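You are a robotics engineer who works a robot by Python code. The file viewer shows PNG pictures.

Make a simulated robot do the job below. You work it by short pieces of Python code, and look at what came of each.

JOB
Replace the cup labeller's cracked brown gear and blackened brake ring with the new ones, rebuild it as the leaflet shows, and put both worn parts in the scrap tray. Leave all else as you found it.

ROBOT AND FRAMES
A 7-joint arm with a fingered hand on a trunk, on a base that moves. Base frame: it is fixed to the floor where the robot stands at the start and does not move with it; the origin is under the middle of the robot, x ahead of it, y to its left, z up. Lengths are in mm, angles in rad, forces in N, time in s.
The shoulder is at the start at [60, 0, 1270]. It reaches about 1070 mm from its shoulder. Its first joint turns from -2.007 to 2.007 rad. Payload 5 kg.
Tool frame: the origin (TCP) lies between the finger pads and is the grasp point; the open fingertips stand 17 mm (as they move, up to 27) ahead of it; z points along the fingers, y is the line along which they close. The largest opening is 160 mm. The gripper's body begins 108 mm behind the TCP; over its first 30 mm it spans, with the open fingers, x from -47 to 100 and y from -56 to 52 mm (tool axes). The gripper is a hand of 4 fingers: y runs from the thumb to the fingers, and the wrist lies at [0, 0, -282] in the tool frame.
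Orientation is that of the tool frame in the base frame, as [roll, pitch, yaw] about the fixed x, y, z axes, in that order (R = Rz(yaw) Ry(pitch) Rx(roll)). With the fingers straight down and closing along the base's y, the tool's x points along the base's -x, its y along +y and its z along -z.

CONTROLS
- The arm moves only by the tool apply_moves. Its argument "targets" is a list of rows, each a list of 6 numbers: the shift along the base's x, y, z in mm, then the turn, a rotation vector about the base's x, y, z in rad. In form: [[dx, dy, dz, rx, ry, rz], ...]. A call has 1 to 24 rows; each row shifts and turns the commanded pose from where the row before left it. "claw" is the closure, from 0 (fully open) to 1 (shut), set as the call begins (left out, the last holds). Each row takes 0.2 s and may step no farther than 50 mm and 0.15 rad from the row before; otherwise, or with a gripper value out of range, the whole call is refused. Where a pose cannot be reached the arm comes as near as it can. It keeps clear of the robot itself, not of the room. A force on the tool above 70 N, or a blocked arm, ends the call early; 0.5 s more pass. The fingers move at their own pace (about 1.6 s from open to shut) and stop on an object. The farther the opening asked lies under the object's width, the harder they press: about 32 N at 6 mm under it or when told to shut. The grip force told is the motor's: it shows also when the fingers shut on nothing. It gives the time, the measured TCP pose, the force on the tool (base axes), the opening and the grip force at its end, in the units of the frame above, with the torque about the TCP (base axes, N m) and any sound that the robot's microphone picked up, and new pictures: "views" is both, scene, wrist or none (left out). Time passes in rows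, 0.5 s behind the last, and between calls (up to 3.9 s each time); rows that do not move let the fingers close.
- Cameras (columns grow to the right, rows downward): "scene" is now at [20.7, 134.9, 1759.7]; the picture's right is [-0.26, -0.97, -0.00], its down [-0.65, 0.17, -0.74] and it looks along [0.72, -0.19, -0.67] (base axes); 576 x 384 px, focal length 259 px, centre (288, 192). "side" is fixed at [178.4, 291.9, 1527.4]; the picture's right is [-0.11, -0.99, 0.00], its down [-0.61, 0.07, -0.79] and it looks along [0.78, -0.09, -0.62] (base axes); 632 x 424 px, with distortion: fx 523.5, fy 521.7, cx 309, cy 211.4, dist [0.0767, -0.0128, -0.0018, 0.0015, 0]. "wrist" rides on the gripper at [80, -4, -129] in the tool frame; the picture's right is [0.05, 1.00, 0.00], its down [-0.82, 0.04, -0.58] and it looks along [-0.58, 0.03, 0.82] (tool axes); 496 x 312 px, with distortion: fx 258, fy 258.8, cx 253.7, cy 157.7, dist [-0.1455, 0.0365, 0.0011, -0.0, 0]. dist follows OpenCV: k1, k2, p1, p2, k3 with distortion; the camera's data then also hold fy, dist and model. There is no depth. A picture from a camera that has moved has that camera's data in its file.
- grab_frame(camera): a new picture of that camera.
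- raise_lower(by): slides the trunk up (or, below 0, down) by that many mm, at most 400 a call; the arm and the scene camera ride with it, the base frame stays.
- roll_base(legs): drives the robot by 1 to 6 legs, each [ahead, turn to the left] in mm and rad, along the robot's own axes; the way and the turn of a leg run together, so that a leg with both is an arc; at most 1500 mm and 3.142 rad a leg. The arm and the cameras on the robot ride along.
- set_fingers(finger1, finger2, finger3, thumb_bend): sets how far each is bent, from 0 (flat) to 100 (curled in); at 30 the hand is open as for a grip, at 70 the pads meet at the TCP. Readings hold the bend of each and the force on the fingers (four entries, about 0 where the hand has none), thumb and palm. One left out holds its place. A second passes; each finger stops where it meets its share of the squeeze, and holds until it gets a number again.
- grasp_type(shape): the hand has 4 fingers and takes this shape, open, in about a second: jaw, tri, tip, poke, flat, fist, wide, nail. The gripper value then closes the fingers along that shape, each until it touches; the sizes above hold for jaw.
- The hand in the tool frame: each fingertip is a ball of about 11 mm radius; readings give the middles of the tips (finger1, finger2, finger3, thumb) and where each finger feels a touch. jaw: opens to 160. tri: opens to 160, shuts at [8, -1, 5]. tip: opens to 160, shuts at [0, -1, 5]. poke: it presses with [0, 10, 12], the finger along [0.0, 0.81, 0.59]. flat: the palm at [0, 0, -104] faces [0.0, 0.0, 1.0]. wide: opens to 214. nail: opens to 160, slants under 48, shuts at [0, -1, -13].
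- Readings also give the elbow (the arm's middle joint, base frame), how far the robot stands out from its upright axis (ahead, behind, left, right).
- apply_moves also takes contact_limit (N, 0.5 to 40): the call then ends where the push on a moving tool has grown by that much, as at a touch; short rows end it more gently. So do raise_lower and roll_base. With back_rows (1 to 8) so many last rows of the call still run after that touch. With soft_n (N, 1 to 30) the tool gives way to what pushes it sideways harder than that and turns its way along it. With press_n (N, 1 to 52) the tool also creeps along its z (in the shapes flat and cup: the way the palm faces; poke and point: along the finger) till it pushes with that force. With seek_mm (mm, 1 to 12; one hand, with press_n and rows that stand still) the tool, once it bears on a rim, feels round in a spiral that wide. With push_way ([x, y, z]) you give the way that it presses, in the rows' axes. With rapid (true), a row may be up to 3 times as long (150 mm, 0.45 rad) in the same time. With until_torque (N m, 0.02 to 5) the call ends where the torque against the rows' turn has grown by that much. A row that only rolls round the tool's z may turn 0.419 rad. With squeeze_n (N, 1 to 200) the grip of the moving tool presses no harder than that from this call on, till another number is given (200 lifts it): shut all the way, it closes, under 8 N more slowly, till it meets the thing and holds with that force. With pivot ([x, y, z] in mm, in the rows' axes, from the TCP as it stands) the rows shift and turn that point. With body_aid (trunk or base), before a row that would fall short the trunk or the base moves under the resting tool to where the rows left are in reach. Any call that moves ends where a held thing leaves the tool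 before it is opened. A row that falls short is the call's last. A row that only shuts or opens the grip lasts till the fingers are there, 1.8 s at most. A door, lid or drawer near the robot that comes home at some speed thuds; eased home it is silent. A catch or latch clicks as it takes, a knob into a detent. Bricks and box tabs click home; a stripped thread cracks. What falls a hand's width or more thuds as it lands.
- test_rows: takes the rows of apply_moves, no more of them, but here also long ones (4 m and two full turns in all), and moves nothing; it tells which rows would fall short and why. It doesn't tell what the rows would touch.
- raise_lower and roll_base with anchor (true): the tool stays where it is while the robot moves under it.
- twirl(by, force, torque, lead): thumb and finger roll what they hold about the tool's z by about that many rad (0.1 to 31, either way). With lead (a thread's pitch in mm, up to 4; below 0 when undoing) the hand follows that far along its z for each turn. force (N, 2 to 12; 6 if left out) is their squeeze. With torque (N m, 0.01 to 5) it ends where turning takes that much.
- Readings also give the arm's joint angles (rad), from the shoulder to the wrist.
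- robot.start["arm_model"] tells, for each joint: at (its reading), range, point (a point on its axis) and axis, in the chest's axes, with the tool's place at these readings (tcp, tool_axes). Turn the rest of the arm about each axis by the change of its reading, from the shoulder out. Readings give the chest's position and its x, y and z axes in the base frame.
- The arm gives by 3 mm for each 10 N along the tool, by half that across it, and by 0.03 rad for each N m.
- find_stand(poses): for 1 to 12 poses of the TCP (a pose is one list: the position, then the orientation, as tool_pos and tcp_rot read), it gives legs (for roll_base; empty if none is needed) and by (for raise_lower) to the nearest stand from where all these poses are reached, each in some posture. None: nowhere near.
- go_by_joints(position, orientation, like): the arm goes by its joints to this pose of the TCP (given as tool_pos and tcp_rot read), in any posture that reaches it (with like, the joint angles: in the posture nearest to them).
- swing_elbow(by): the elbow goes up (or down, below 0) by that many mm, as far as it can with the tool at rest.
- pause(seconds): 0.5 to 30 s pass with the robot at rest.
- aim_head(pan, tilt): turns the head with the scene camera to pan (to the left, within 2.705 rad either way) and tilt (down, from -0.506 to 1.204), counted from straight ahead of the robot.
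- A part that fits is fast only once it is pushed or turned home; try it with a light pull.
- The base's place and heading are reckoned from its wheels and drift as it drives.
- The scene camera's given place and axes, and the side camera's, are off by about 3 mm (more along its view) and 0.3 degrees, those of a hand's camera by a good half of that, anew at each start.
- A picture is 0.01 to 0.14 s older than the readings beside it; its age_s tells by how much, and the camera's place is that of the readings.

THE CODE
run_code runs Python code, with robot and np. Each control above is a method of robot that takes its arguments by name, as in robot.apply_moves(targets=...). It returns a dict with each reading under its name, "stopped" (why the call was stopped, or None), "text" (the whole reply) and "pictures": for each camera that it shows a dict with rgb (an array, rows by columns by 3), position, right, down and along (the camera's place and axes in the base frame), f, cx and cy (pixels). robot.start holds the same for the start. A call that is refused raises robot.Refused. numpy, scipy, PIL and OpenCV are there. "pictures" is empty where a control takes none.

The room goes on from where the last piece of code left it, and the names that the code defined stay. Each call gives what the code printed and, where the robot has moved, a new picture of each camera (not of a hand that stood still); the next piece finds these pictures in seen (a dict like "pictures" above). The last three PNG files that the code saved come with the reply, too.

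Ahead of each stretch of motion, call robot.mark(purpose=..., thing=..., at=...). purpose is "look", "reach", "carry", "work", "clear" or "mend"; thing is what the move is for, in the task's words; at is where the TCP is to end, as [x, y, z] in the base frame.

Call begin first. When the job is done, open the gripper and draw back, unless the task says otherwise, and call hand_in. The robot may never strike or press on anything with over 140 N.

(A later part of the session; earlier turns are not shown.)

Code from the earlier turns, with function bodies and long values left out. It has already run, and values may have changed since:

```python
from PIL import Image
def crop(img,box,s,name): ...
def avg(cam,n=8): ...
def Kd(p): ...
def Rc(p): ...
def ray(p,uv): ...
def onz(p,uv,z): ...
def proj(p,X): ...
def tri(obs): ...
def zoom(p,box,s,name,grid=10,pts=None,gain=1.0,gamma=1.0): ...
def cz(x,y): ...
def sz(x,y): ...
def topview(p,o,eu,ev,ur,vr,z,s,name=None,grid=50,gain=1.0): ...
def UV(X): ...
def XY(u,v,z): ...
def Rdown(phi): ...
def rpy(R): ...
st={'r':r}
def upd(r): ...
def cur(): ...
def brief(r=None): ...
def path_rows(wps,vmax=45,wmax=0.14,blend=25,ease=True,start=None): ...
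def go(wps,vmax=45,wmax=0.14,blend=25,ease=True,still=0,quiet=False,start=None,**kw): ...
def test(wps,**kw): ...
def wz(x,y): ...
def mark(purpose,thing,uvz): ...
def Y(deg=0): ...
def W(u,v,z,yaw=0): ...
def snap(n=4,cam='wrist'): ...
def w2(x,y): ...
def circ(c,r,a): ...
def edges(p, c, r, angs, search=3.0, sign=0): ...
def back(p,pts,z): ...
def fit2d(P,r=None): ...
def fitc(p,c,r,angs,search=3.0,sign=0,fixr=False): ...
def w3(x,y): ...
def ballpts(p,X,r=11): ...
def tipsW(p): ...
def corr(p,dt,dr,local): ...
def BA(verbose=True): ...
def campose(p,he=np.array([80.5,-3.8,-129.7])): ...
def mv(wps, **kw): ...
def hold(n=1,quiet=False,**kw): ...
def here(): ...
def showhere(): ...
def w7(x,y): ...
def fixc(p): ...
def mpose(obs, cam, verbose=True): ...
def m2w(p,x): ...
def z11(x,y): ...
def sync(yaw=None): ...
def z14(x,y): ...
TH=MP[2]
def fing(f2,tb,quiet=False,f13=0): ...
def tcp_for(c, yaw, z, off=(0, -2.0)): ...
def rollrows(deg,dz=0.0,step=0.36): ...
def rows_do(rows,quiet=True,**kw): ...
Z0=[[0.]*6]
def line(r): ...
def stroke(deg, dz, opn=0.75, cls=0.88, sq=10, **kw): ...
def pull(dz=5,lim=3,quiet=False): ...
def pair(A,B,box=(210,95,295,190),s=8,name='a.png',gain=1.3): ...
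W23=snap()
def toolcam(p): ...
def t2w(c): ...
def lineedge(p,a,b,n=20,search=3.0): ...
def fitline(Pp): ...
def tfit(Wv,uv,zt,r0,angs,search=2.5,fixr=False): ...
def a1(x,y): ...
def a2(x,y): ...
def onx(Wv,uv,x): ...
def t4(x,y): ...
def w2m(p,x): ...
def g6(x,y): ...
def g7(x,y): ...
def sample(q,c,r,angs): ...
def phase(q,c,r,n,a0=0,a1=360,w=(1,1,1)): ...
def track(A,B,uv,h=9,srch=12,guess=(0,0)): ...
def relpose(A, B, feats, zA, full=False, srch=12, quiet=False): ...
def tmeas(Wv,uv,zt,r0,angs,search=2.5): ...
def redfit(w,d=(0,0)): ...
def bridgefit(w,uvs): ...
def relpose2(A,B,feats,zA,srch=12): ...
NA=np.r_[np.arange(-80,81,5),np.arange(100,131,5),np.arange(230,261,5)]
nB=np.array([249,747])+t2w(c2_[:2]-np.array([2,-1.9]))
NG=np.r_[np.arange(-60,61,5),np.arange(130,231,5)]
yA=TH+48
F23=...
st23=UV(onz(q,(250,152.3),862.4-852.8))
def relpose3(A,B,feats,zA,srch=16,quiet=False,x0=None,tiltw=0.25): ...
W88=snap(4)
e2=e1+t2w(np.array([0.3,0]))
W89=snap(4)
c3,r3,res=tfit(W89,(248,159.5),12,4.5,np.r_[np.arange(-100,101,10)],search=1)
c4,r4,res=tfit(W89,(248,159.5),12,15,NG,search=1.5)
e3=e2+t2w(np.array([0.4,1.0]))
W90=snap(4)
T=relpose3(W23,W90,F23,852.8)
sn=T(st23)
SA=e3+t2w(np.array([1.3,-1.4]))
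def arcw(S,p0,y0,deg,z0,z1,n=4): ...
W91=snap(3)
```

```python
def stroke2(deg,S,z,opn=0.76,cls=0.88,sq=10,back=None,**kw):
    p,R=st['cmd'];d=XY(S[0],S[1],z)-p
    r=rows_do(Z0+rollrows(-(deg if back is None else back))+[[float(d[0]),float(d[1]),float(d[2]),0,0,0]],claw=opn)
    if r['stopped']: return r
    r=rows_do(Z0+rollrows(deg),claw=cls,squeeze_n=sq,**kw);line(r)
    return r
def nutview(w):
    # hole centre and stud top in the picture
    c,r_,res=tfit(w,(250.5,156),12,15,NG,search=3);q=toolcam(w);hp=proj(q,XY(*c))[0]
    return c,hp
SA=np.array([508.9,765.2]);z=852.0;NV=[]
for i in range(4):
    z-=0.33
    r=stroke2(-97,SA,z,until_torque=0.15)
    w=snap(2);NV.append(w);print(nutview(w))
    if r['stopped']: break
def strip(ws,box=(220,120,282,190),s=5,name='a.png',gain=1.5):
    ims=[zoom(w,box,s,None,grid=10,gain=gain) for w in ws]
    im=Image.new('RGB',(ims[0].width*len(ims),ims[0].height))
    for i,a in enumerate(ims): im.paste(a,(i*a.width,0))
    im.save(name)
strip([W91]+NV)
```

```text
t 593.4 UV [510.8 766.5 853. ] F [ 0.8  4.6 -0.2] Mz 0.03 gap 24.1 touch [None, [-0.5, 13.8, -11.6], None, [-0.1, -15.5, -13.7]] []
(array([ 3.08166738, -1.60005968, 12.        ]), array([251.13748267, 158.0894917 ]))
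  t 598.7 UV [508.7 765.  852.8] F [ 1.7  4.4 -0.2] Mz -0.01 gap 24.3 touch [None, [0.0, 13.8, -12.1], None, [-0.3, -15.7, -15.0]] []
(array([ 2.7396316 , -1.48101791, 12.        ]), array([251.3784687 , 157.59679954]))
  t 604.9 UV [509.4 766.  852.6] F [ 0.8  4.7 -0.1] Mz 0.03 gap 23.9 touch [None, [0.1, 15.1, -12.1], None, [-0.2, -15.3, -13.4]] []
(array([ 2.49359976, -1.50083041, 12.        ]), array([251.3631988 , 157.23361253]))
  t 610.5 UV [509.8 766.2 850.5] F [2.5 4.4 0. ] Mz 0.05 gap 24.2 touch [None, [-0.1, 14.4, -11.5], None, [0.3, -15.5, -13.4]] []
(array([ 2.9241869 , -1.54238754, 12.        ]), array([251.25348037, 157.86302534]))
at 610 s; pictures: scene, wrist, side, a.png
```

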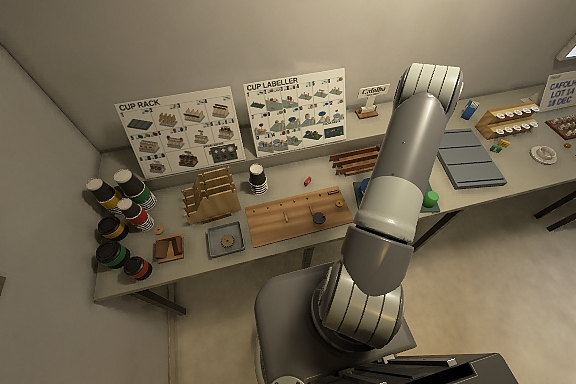

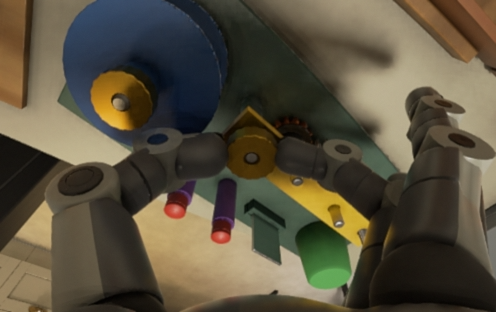

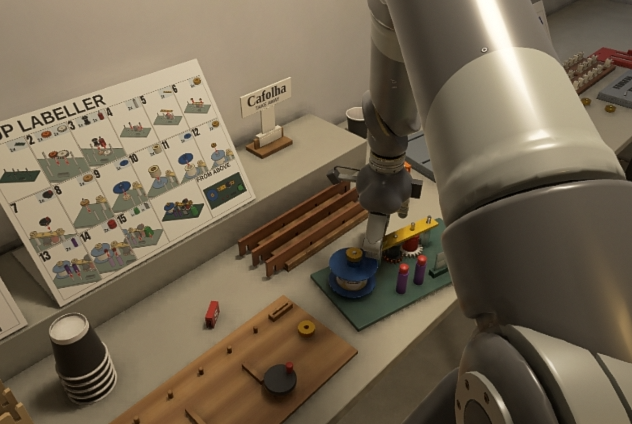

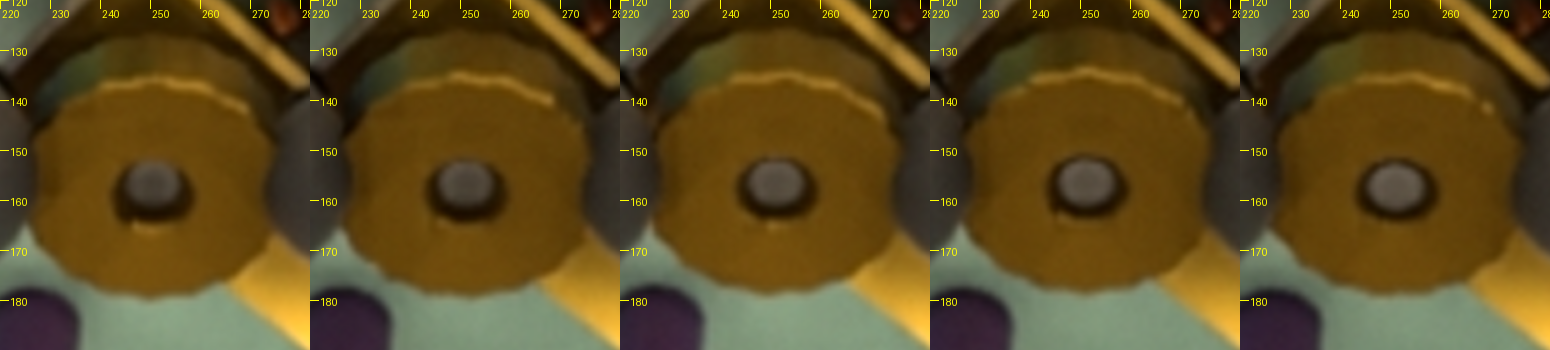

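```python
SA=np.array([509.1,765.9]);NV=[]
for i in range(8):
    z=max(z-0.33,848.6)
    r=stroke2(-97,SA,z,until_torque=0.15)
    w=snap(2);NV.append(w)
    if r['stopped']: break
strip(NV[-8::2] if len(NV)==8 else NV[-5:]);strip(NV[-4:],name='a.png')
```

```text
t 616.0 UV [509.7 765.8 851.3] F [2.2 1.1 1.2] Mz 0.01 gap 24.2 touch [None, [0.6, 14.4, -12.9], None, [-0.8, -15.4, -14.0]] []
  t 621.4 UV [509.3 766.3 850.4] F [3.4 1.5 0.6] Mz 0.04 gap 23.5 touch [None, [1.6, 13.9, -11.8], None, [-0.3, -16.3, -14.1]] []
  t 626.7 UV [510.  766.2 851. ] F [ 1.9  1.7 -0.5] Mz 0.03 gap 25.0 touch [None, [1.4, 14.5, -12.1], None, [-2.3, -14.7, -13.8]] []
  t 631.7 UV [510.  767.3 850. ] F [2.  1.  0.4] Mz 0.06 gap 25.2 touch [None, [-1.2, 13.2, -12.9], None, [-0.7, -15.3, -14.3]] []
  t 637.1 UV [511.1 766.  849.3] F [ 2.6  3.4 -1.2] Mz 0.01 gap 23.7 touch [None, [-1.4, 13.6, -12.8], None, [1.6, -15.8, -14.0]] []
  t 642.5 UV [508.9 765.9 849.8] F [1.6 1.3 0.2] Mz 0.04 gap 22.8 touch [None, [0.6, 14.0, -11.5], None, [-0.3, -15.2, -13.9]] []
  t 647.7 UV [510.3 765.7 849.4] F [1.9 1.8 0.6] Mz 0.02 gap 24.1 touch [None, [-0.1, 13.8, -11.5], None, [0.2, -14.4, -14.3]] []
  t 652.8 UV [509.6 767.2 850.7] F [2.2 3.5 0.2] Mz 0.01 gap 23.9 touch [None, [1.5, 14.1, -12.2], None, [-0.6, -15.2, -13.5]] []
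at 653 s; pictures: scene, wrist, side, a.png
```

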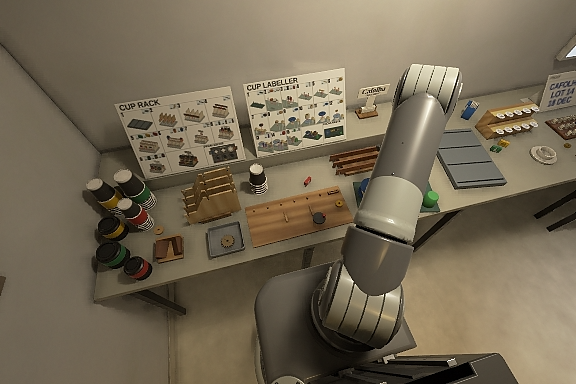

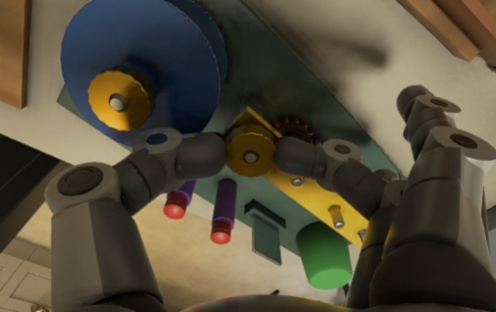

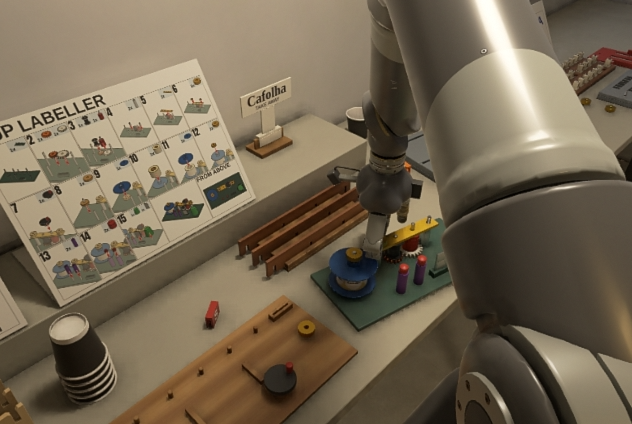

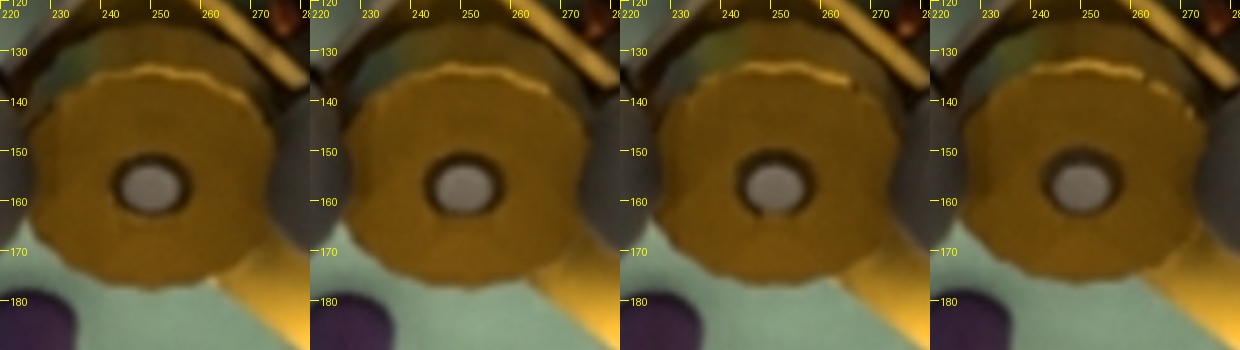

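```python
NV=[]
for i in range(7):
    z=max(z-0.33,847.7)
    r=stroke2(-97,SA,z,until_torque=0.15)
    w=snap(2);NV.append(w)
    if r['stopped'] or abs(r['moment'][2])>0.13: break
strip(NV[-5:],name='a.png')
```

```text
t 657.9 UV [510.7 766.1 849.7] F [ 2.3  1.1 -0.1] Mz 0.03 gap 24.5 touch [None, [1.2, 14.9, -12.9], None, [-1.2, -16.1, -14.6]] []
  t 662.9 UV [509.4 766.5 848.9] F [ 3.3  3.  -0.1] Mz 0.02 gap 24.5 touch [None, [1.0, 14.0, -11.8], None, [-1.0, -14.7, -13.4]] []
  t 668.5 UV [509.5 766.8 848.2] F [ 1.   4.  -0.5] Mz 0.12 gap 24.8 touch [None, [-0.3, 13.7, -12.1], None, [0.5, -15.0, -14.6]] []
  t 673.8 UV [509.  768.4 850.5] F [0.8 4.2 0.2] Mz 0.1 gap 24.0 touch [None, [-1.9, 13.4, -11.7], None, [-2.6, -14.5, -12.2]] []
  t 679.6 UV [508.8 767.5 849.5] F [-0.   3.2  0. ] Mz 0.11 gap 23.6 touch [None, [-1.6, 13.6, -12.3], None, [-2.4, -16.4, -13.2]] []
  t 684.8 UV [508.  769.  850.9] F [-0.9  8.9 -0.2] Mz 0.09 gap 21.9 touch [None, [-1.4, 13.4, -12.2], None, [-2.9, -16.4, -11.9]] []
  t 690.9 UV [508.  768.9 849.2] F [-0.7  5.3  0.8] Mz 0.13 gap 23.6 touch [None, [-0.5, 13.8, -12.2], None, [-1.8, -15.4, -13.0]] []
at 691 s; pictures: scene, wrist, side, a.png
```

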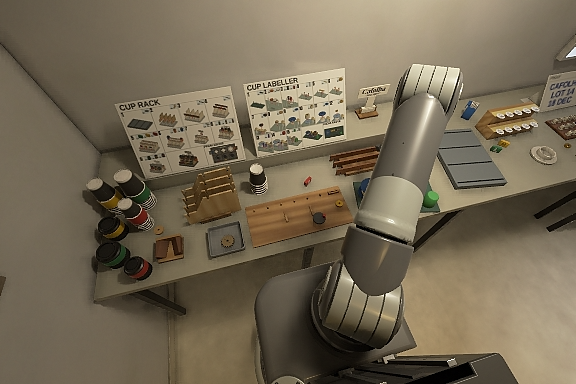

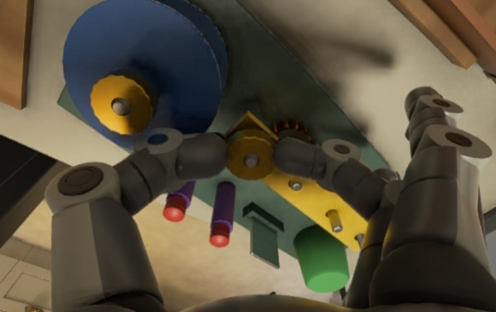

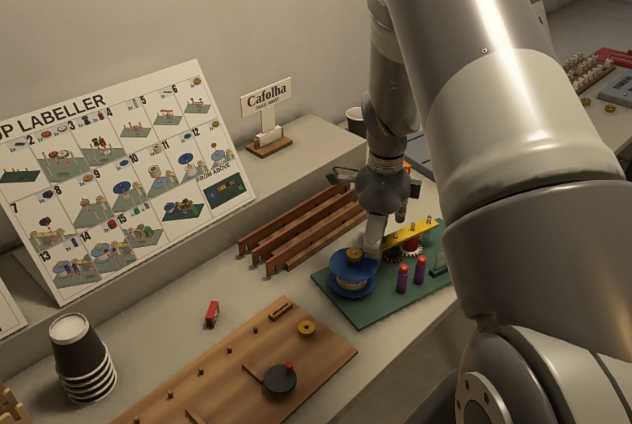

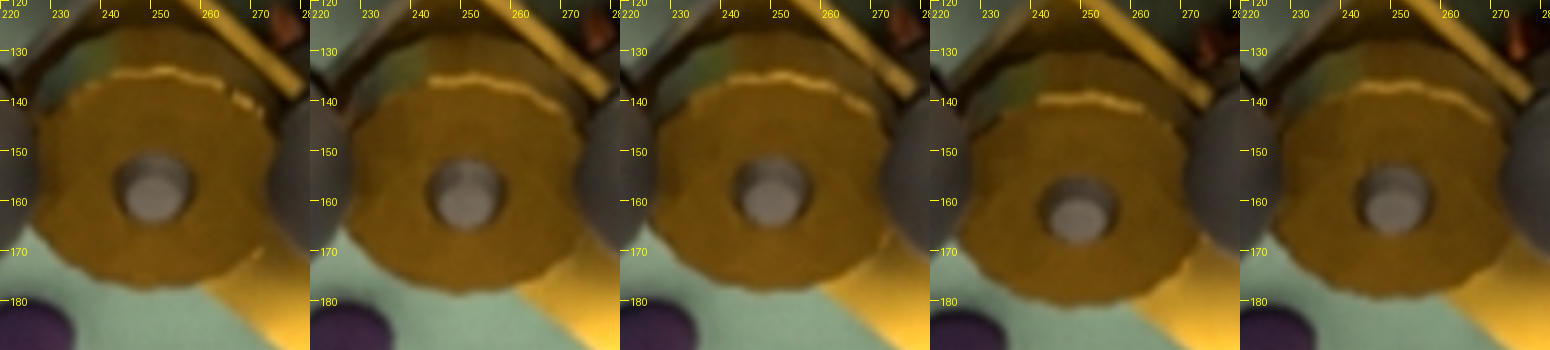

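```python
def knurl(w,n=None):
    c,r_,res=tfit(w,(250.5,157),12,15,NG,search=4);q=toolcam(w)
    angs=np.arange(-62,63,1.0)
    e=edges(q,XY(*c) if False else c,r_,angs,1.5,0)
    Pp=back(q,e,c[2]);rr=np.linalg.norm(Pp[:,:2]-c[:2],axis=1);aa=np.degrees(np.arctan2(Pp[:,1]-c[1],Pp[:,0]-c[0]))
    rr=rr-np.polyval(np.polyfit(aa,rr,2),aa)
    out={}
    for n in (12,14,16,18,20):
        zc=(rr*np.exp(1j*np.radians(aa*n))).mean();out[n]=(round(abs(zc),3),round(np.degrees(np.angle(zc))/n,1))
    return c.round(1),out
for w in NV: print(knurl(w))
strip(NV,box=(222,122,280,190),s=3.8,name='a.png',gain=1.7)
```

```text
(array([ 2. , -2.4, 12. ]), {12: (np.float64(0.013), np.float64(-6.6)), 14: (np.float64(0.029), np.float64(-1.1)), 16: (np.float64(0.057), np.float64(7.4)), 18: (np.float64(0.07), np.float64(8.3)), 20: (np.float64(0.005), np.float64(8.9))})
(array([ 2.2, -2.1, 12. ]), {12: (np.float64(0.022), np.float64(10.4)), 14: (np.float64(0.02), np.float64(10.6)), 16: (np.float64(0.012), np.float64(-1.6)), 18: (np.float64(0.067), np.float64(-3.3)), 20: (np.float64(0.04), np.float64(-3.7))})
(array([ 2.2, -1.8, 12. ]), {12: (np.float64(0.015), np.float64(1.2)), 14: (np.float64(0.006), np.float64(-5.2)), 16: (np.float64(0.028), np.float64(-3.6)), 18: (np.float64(0.066), np.float64(-3.6)), 20: (np.float64(0.049), np.float64(-3.8))})
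(array([ 3. , -1.5, 12. ]), {12: (np.float64(0.025), np.float64(-1.0)), 14: (np.float64(0.004), np.float64(-3.6)), 16: (np.float64(0.014), np.float64(-5.2)), 18: (np.float64(0.057), np.float64(-2.8)), 20: (np.float64(0.042), np.float64(-1.1))})
(array([ 2.7, -2. , 12. ]), {12: (np.float64(0.011), np.float64(-5.9)), 14: (np.float64(0.009), np.float64(7.2)), 16: (np.float64(0.017), np.float64(4.9)), 18: (np.float64(0.06), np.float64(-4.3)), 20: (np.float64(0.055), np.float64(-3.9))})
(array([ 2.6, -2.3, 12. ]), {12: (np.float64(0.041), np.float64(-1.2)), 14: (np.float64(0.003), np.float64(-4.1)), 16: (np.float64(0.013), np.float64(4.7)), 18: (np.float64(0.029), np.float64(0.6)), 20: (np.float64(0.042), np.float64(-5.2))})
(array([ 3.8, -1.7, 12. ]), {12: (np.float64(0.017), np.float64(-2.4)), 14: (np.float64(0.028), np.float64(2.2)), 16: (np.float64(0.01), np.float64(-9.5)), 18: (np.float64(0.064), np.float64(-6.7)), 20: (np.float64(0.042), np.float64(-5.8))})
at 691 s; pictures: a.png
```

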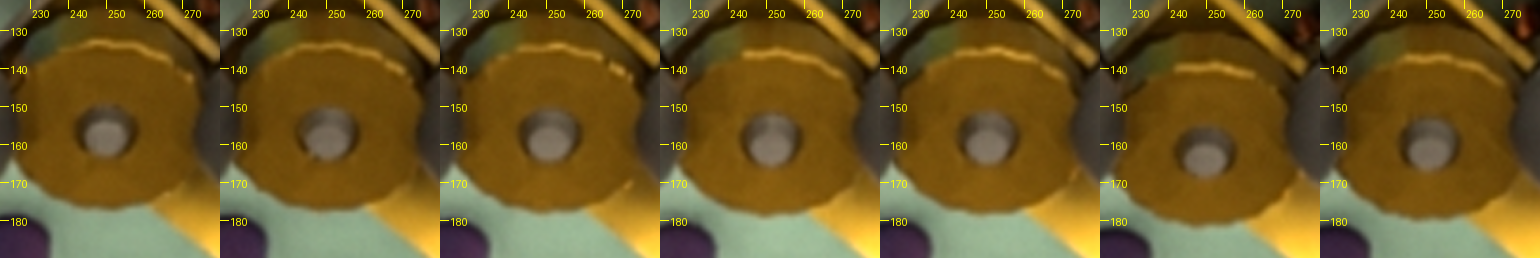

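```python
r=stroke2(-28,np.array([509.3,766.0]),847.5,cls=0.93,sq=20,until_torque=0.2,back=-30)
w=snap(3);print(knurl(w));print(r['stopped'],st['cmd'] is None)
W92=w
strip([NV[2],NV[-1],w],box=(210,110,290,195),s=6,name='a.png',gain=1.7)
```

```text
t 695.8 stop stopped in row 3: the torque grew by the amount asked; the commanded pose is now the measured one | UV [509.4 765.9 848.8] yaw -58.6 zax [ 0.002 -0.002 -1.   ] | F [-0.4  0.3  0.4] M [-0.   -0.02  0.22] gap 23.3 grip 20.1
    finger forces: [0.0, 18.0, 0.0, 0.0, 17.9, 0.0]
    fingertips: [[30.2, 99.2, 2.5], [0.1, 22.2, -11.7], [-30.0, 95.7, 3.9], [0.2, -25.0, -14.6]]
    touch: [-, [-1.1, 13.6, -13.2], -, [1.4, -14.7, -14.4]]
    joints allow a turn about the tool's z of: [3.84, -3.665]
    stopped in row 3: the torque grew by the amount asked; the commanded pose is now the measured one
  t 695.8 UV [509.4 765.9 848.8] F [-0.4  0.3  0.4] Mz 0.22 gap 23.3 touch [None, [-1.1, 13.6, -13.2], None, [1.4, -14.7, -14.4]] []
(array([ 2.7, -1.7, 12. ]), {12: (np.float64(0.005), np.float64(13.3)), 14: (np.float64(0.031), np.float64(-2.6)), 16: (np.float64(0.03), np.float64(10.7)), 18: (np.float64(0.083), np.float64(9.5)), 20: (np.float64(0.023), np.float64(-8.0))})
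stopped in row 3: the torque grew by the amount asked; the commanded pose is now the measured one False
at 696 s; pictures: scene, wrist, side, a.png
```

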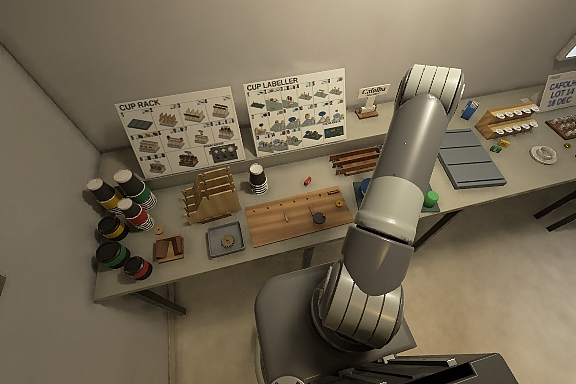

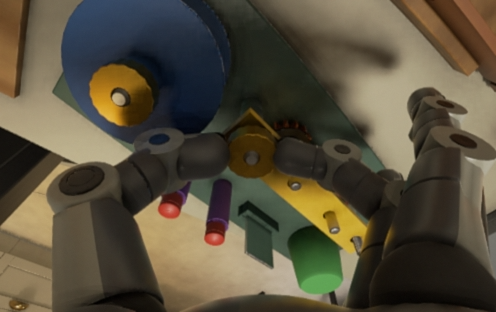

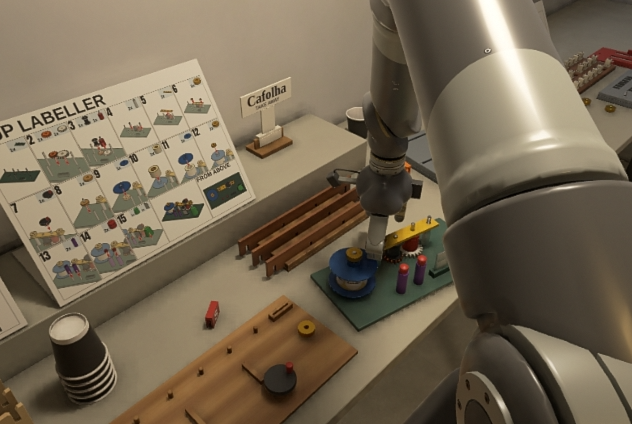

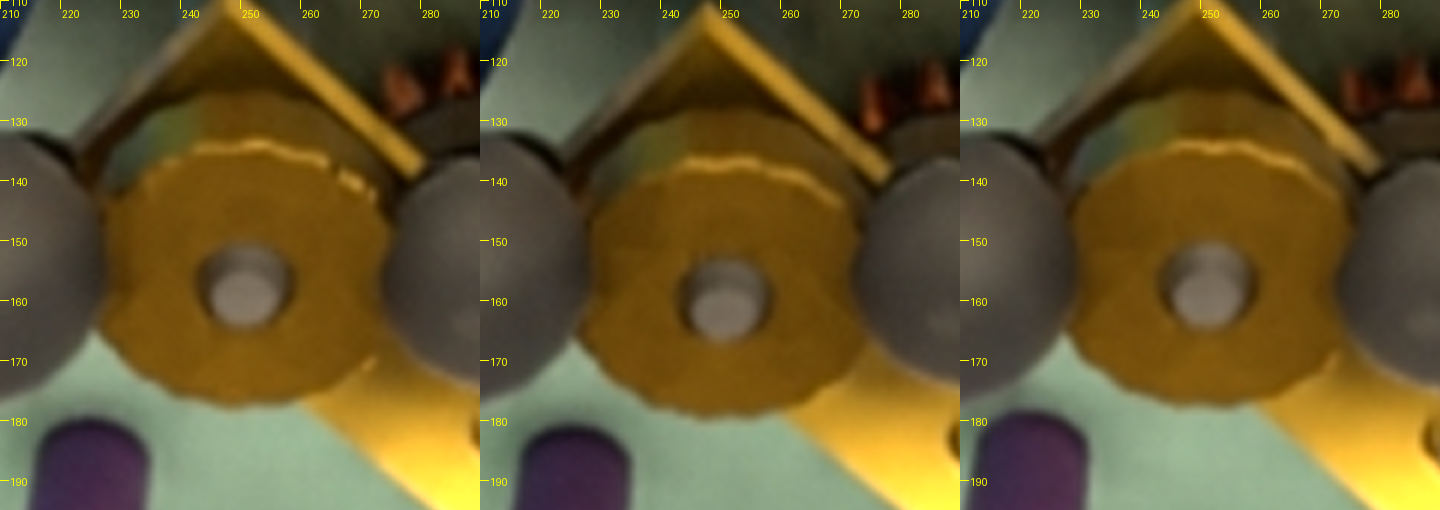

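```python
st['cmd']=(XY(509.4,765.9,848.5),Y(-58.6))
mark('clear','nut',(509.4,765.9,900))
r=hold(1,claw=0.75,quiet=True)
mark('reach','nut',(nB[0],nB[1],788))
r=mv([W(509.4,765.9,905,-58.6),W(nB[0],nB[1],900,-42),W(nB[0],nB[1],806,-42)],vmax=42,blend=25)
showhere()
W93=snap(4)
c,r_,res=tfit(W93,(251.5,137),-6,15,NA,search=4);print(c.round(2),round(r_,2),np.abs(res).max().round(2))
zoom(W93,(100,20,496,260),3.5,'a.png',grid=20,gain=1.4)
```

```text
t 699.8 stop None | UV [293.9 747.3 805.9] yaw -42.6 zax [-0.001  0.    -1.   ] | F [0.3 1.2 0. ] M [ 0.    0.04 -0.01] gap 39.8 grip 0.1
    finger forces: [0.1, 0.0, 0.1, 0.1, 0.0, 0.0]
    fingertips: [[29.4, 125.3, -14.6], [0.5, 31.8, -11.8], [-29.8, 124.8, -14.6], [-0.1, -33.0, -13.8]]
    joints allow a turn about the tool's z of: [4.014, -4.014]
true UV [294.   747.65 805.47] yaw -42.56 zax [ 6.0e-04  1.3e-03 -1.0e+00]
[ 3.05 -1.2  -6.  ] 14.95 0.13
at 700 s; pictures: scene, wrist, side, a.png
```

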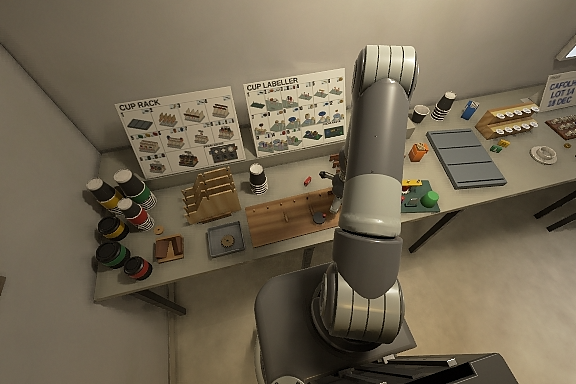

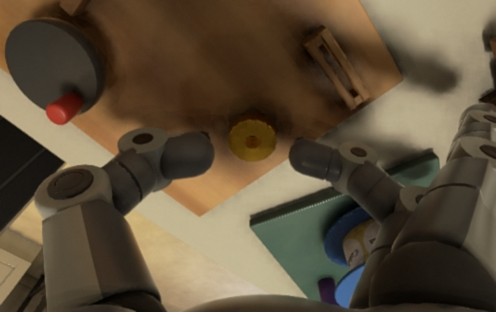

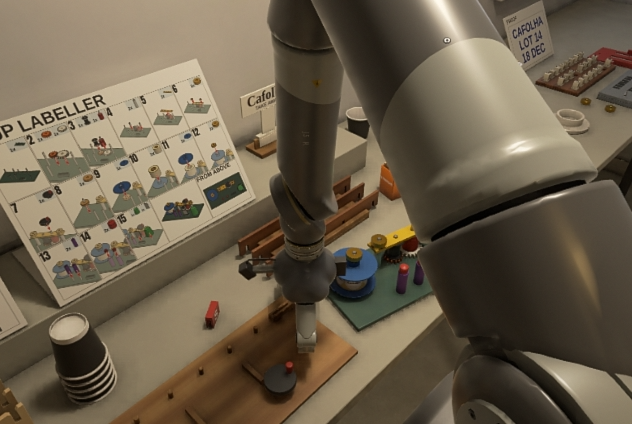

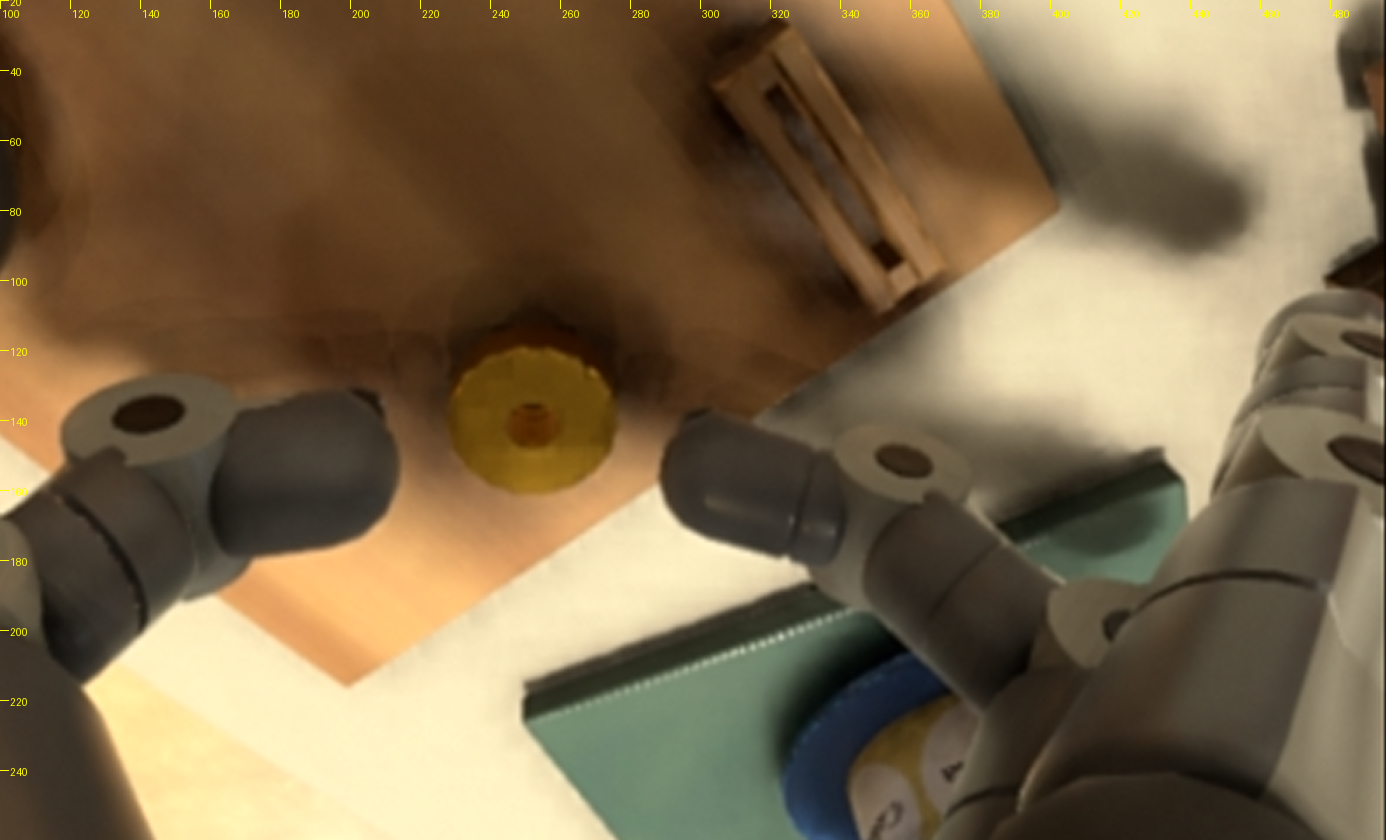

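```python
n=nB+t2w(np.array([1.2,0.6]))
r=mv([W(n[0],n[1],799,-42),W(n[0],n[1],788.5,-42)],vmax=5,blend=2,contact_limit=5)
if r['stopped']: st['cmd']=(XY(n[0],n[1],cur()[0][2]),Y(-42))
r=hold(3,claw=0.88,squeeze_n=10)
mark('carry','nut',(633.4,738,853))
r=mv([W(n[0],n[1],803,-42)],vmax=5)
W94=snap(3)
for w in (W88,W94):
    c,r_,res=tfit(w,(250,157),12,15,NG,search=3.5);c5,r5,res=tfit(w,(250,147),0,15,np.arange(130,231,5),search=2,fixr=True);print(c.round(2),round(r_,2),c5.round(2))
pair(W88,W94,box=(200,100,300,200),s=7,gain=1.3)
```

```text
t 701.3 stop None | UV [296.2 746.1 788.6] yaw -42.7 zax [-0.001  0.    -1.   ] | F [ 1.3  0.  -0.4] M [-0.02  0.03 -0.02] gap 39.8 grip 0.1
    finger forces: [0.0, 0.1, 0.1, 0.1, 0.0, 0.0]
    fingertips: [[29.4, 125.3, -14.6], [0.5, 31.8, -11.8], [-29.8, 124.8, -14.6], [-0.1, -33.0, -13.8]]
    joints allow a turn about the tool's z of: [4.014, -4.014]
t 703.2 stop None | UV [297.  748.4 788.8] yaw -42.7 zax [ 0.01  -0.002 -1.   ] | F [1.8 0.6 2.9] M [ 0.22 -0.34  0.05] gap 23.3 grip 9.9
    mean force: [0.67, -0.15, 0.97]
    finger forces: [0.0, 8.0, 3.3, 0.0, 7.9, 0.0]
    fingertips: [[30.0, 103.7, 0.7], [0.2, 21.2, -11.8], [-30.1, 116.4, -8.8], [-0.1, -26.1, -13.1]]
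    touch: [-, [-1.0, 13.3, -12.2], [-30.4, 117.0, 0.5], [1.1, -16.4, -11.6]]
    joints allow a turn about the tool's z of: [4.014, -4.014]
t 704.4 stop None | UV [296.3 747.2 802.8] yaw -42.7 zax [ 0.003 -0.001 -1.   ] | F [ 1.2 -0.3  0.2] M [ 0.03 -0.03  0.01] gap 22.9 grip 10.4
    finger forces: [0.1, 8.8, 0.6, 0.0, 8.7, 0.0]
    fingertips: [[29.7, 94.7, 5.0], [0.2, 21.2, -11.8], [-29.8, 101.4, 1.6], [-0.1, -26.1, -13.1]]
    touch: [-, [-0.7, 13.7, -11.6], [-32.6, 101.3, 12.1], [0.6, -15.7, -11.5]]
    joints allow a turn about the tool's z of: [4.014, -4.014]
[ 3.63 -2.62 12.  ] 14.37 [ 4.65 -2.47  0.  ]
[ 0.9 -2.4 12. ] 14.73 [ 3.44 -2.49  0.  ]
at 704 s; pictures: scene, wrist, side, a.png
```

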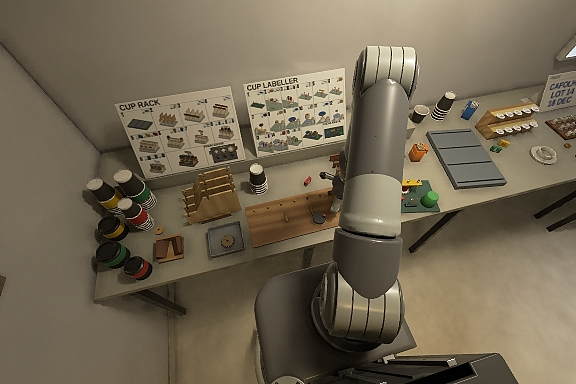

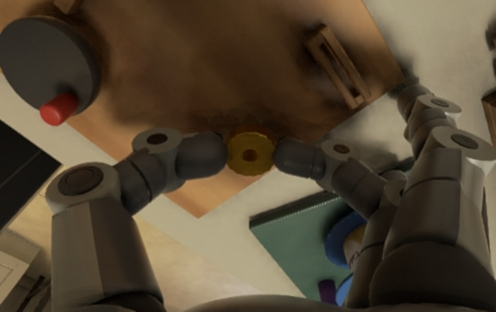

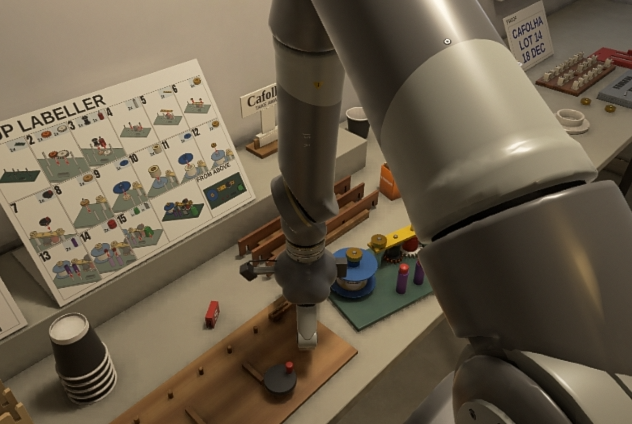

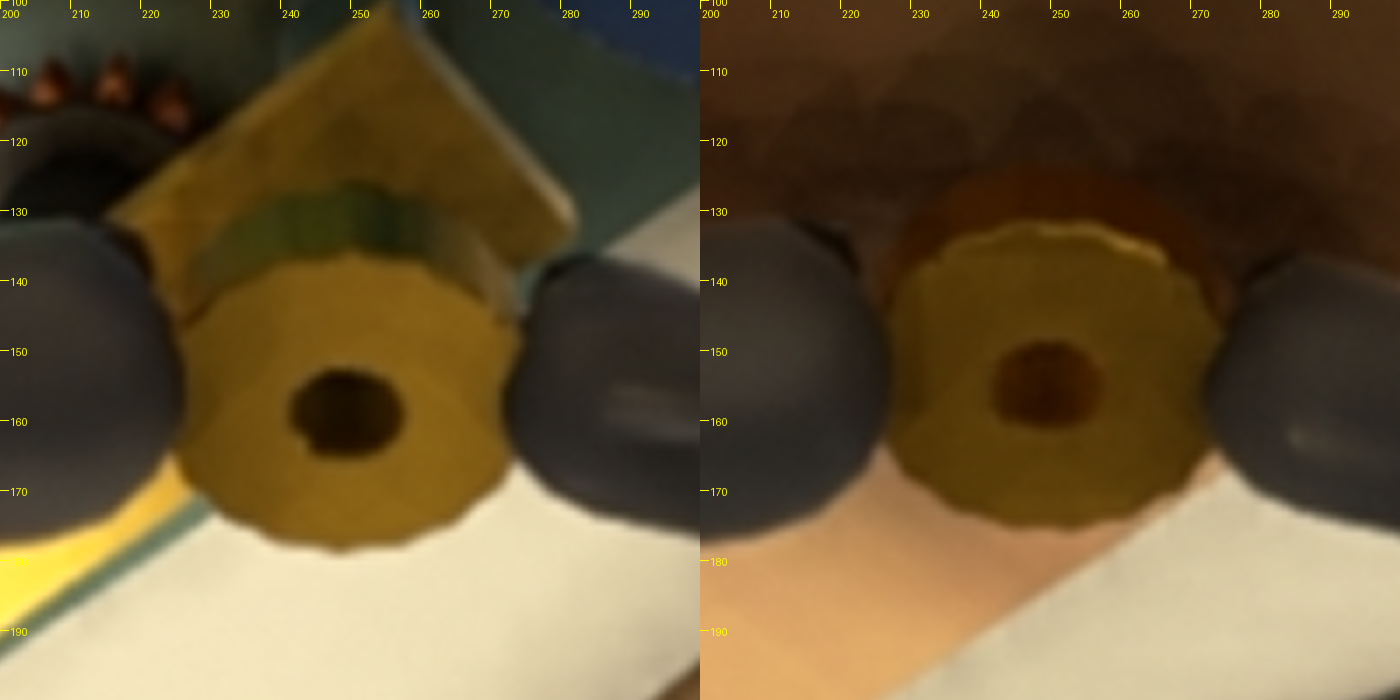

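```python
yB=TH+53
cB=np.array([633.4,738.0])
r=mv([W(n[0],n[1],908,-42),W(cB[0],cB[1],908,yB)],vmax=40,blend=25)
showhere()
W95=snap(5)
zoom(W95,(150,20,400,200),5.5,'a.png',grid=20,gain=1.3)
```

```text
t 707.6 stop None | UV [634.3 737.1 908.8] yaw 39.4 zax [-0.002 -0.002 -1.   ] | F [-0.5  0.4 -0.8] M [ 0.03 -0.02 -0.02] gap 23.0 grip 10.0
    finger forces: [0.1, 8.6, 0.0, 0.1, 8.5, 0.0]
    fingertips: [[29.7, 94.7, 5.0], [0.2, 21.2, -11.8], [-30.0, 98.6, 3.0], [-0.1, -26.1, -13.1]]
    touch: [-, [-1.5, 12.7, -11.9], -, [1.0, -16.0, -12.7]]
    joints allow a turn about the tool's z of: [5.76, -1.396]
true UV [633.4  737.39 907.49] yaw 39.41 zax [ 1.6e-03 -1.0e-04 -1.0e+00]
at 708 s; pictures: scene, wrist, side, a.png
```

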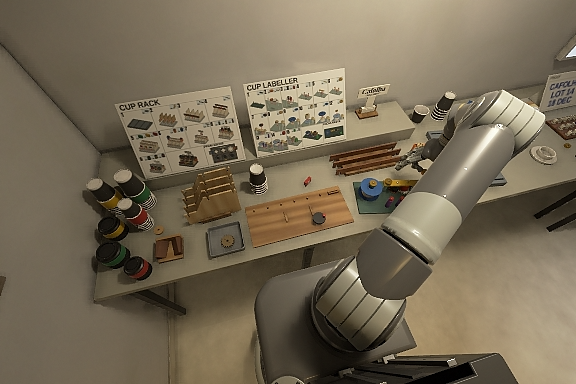

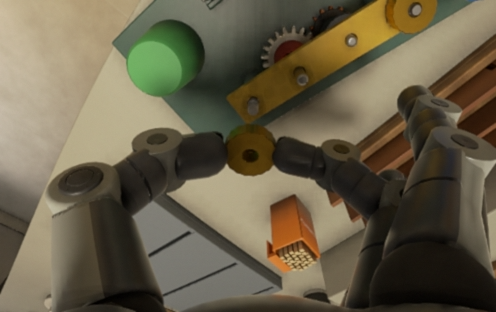

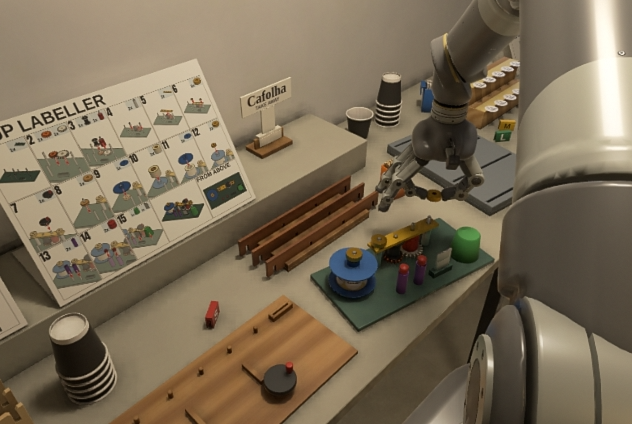

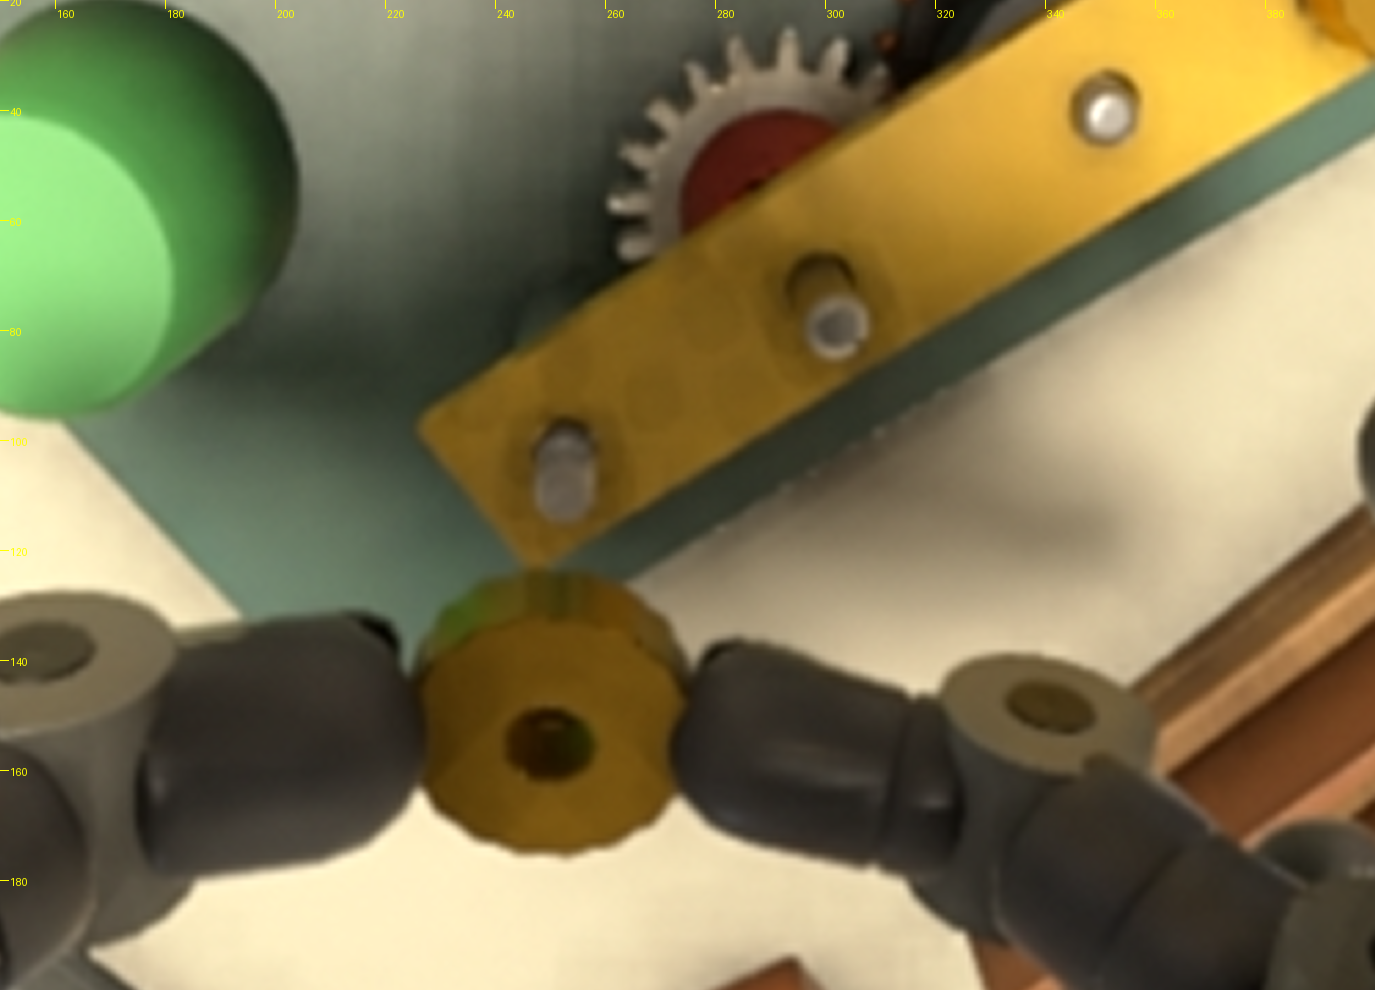

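```python
q=toolcam(W95);zA=908.2
sb=UV(onz(q,(252.7,110),862.4-zA));print('stud B',sb.round(2))
for nm,uv,zz in (('shaft',(302,79.4),863),('axle',(351.2,40.3),849),('A',(415.3,11),862.4),('holeB',(252.8,101),847.3)): 
    p=UV(onz(q,uv,zz-zA));print(nm,p.round(2),np.linalg.norm((p-sb)[:2]).round(2))
c,r_,res=tfit(W95,(250,155),12,15,NG,search=2);c5,r5,res=tfit(W95,(250,144.5),0,15,np.arange(130,231,5),search=2,fixr=True);print(c.round(2),round(r_,2),c5.round(2))
nutc=np.array([(c[0]+c5[0]-1.2)/2,(c[1]+c5[1])/2]);print(nutc)
e1=cB+t2w(sb[:2]-nutc)
r=mv([W(e1[0],e1[1],890,yB),W(e1[0],e1[1],867.5,yB)],vmax=15,blend=5)
W96=snap(5);showhere()
F95=[(302,79.4,863,8),(351.2,40.3,849,9),(415.3,11,862.4,9),(153,69,845,30),(280,38,799.5,12),(113,42,792,8),(291,197,860,8),(283,288,785,8)]
T=relpose3(W95,W96,F95,zA,x0=np.r_[nutc-sb[:2],40.5,0,0,0]);print('stud',T(sb).round(2))
zoom(W96,(150,0,496,220),4,'a.png',grid=20,gain=1.3,pts=proj(toolcam(W96),[XY(*T(UV(onz(q,(u,v),z-zA)))) for u,v,z,h in F95]))
```

```text
stud B [  0.46  -1.07 -45.8 ]
shaft [-24.98  31.95 -45.2 ] 41.68
axle [-51.76  65.95 -59.2 ] 84.96
A [-76.55  99.4  -45.8 ] 126.58
holeB [ -0.35  -1.08 -60.9 ] 0.81
[ 0.92 -2.37 12.  ] 14.54 [ 2.92 -2.42  0.  ]
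[ 1.32062281 -2.39361633]
t 708.8 stop None | UV [632.7 737.8 868.9] yaw 39.3 zax [ 0.    -0.004 -1.   ] | F [-0.3  0.7 -1.2] M [ 0.03 -0.01 -0.01] gap 23.0 grip 10.1
    finger forces: [0.0, 8.7, 0.0, 0.0, 8.6, 0.1]
    fingertips: [[29.7, 94.7, 5.0], [0.2, 21.2, -11.8], [-30.0, 98.6, 3.0], [-0.1, -26.1, -13.1]]
    touch: [-, [-1.2, 13.4, -12.0], -, [0.4, -15.8, -12.3]]
    joints allow a turn about the tool's z of: [5.585, -1.396]
true UV [633.27 736.91 866.73] yaw 39.3 zax [ 0.0024 -0.002  -1.    ]
shift [ 0.51 -1.69 40.59] rot [ 4.3 -0.5 -0.5] res [0.3 0.1 0.2 0.9 0.1 0.6 5.8 5.3] score [ 0.78  0.96  0.97  0.92  0.89  0.98  0.17 -0.14]
stud [ 0.99 -2.56 -5.21]
at 709 s; pictures: scene, wrist, side, a.png
```

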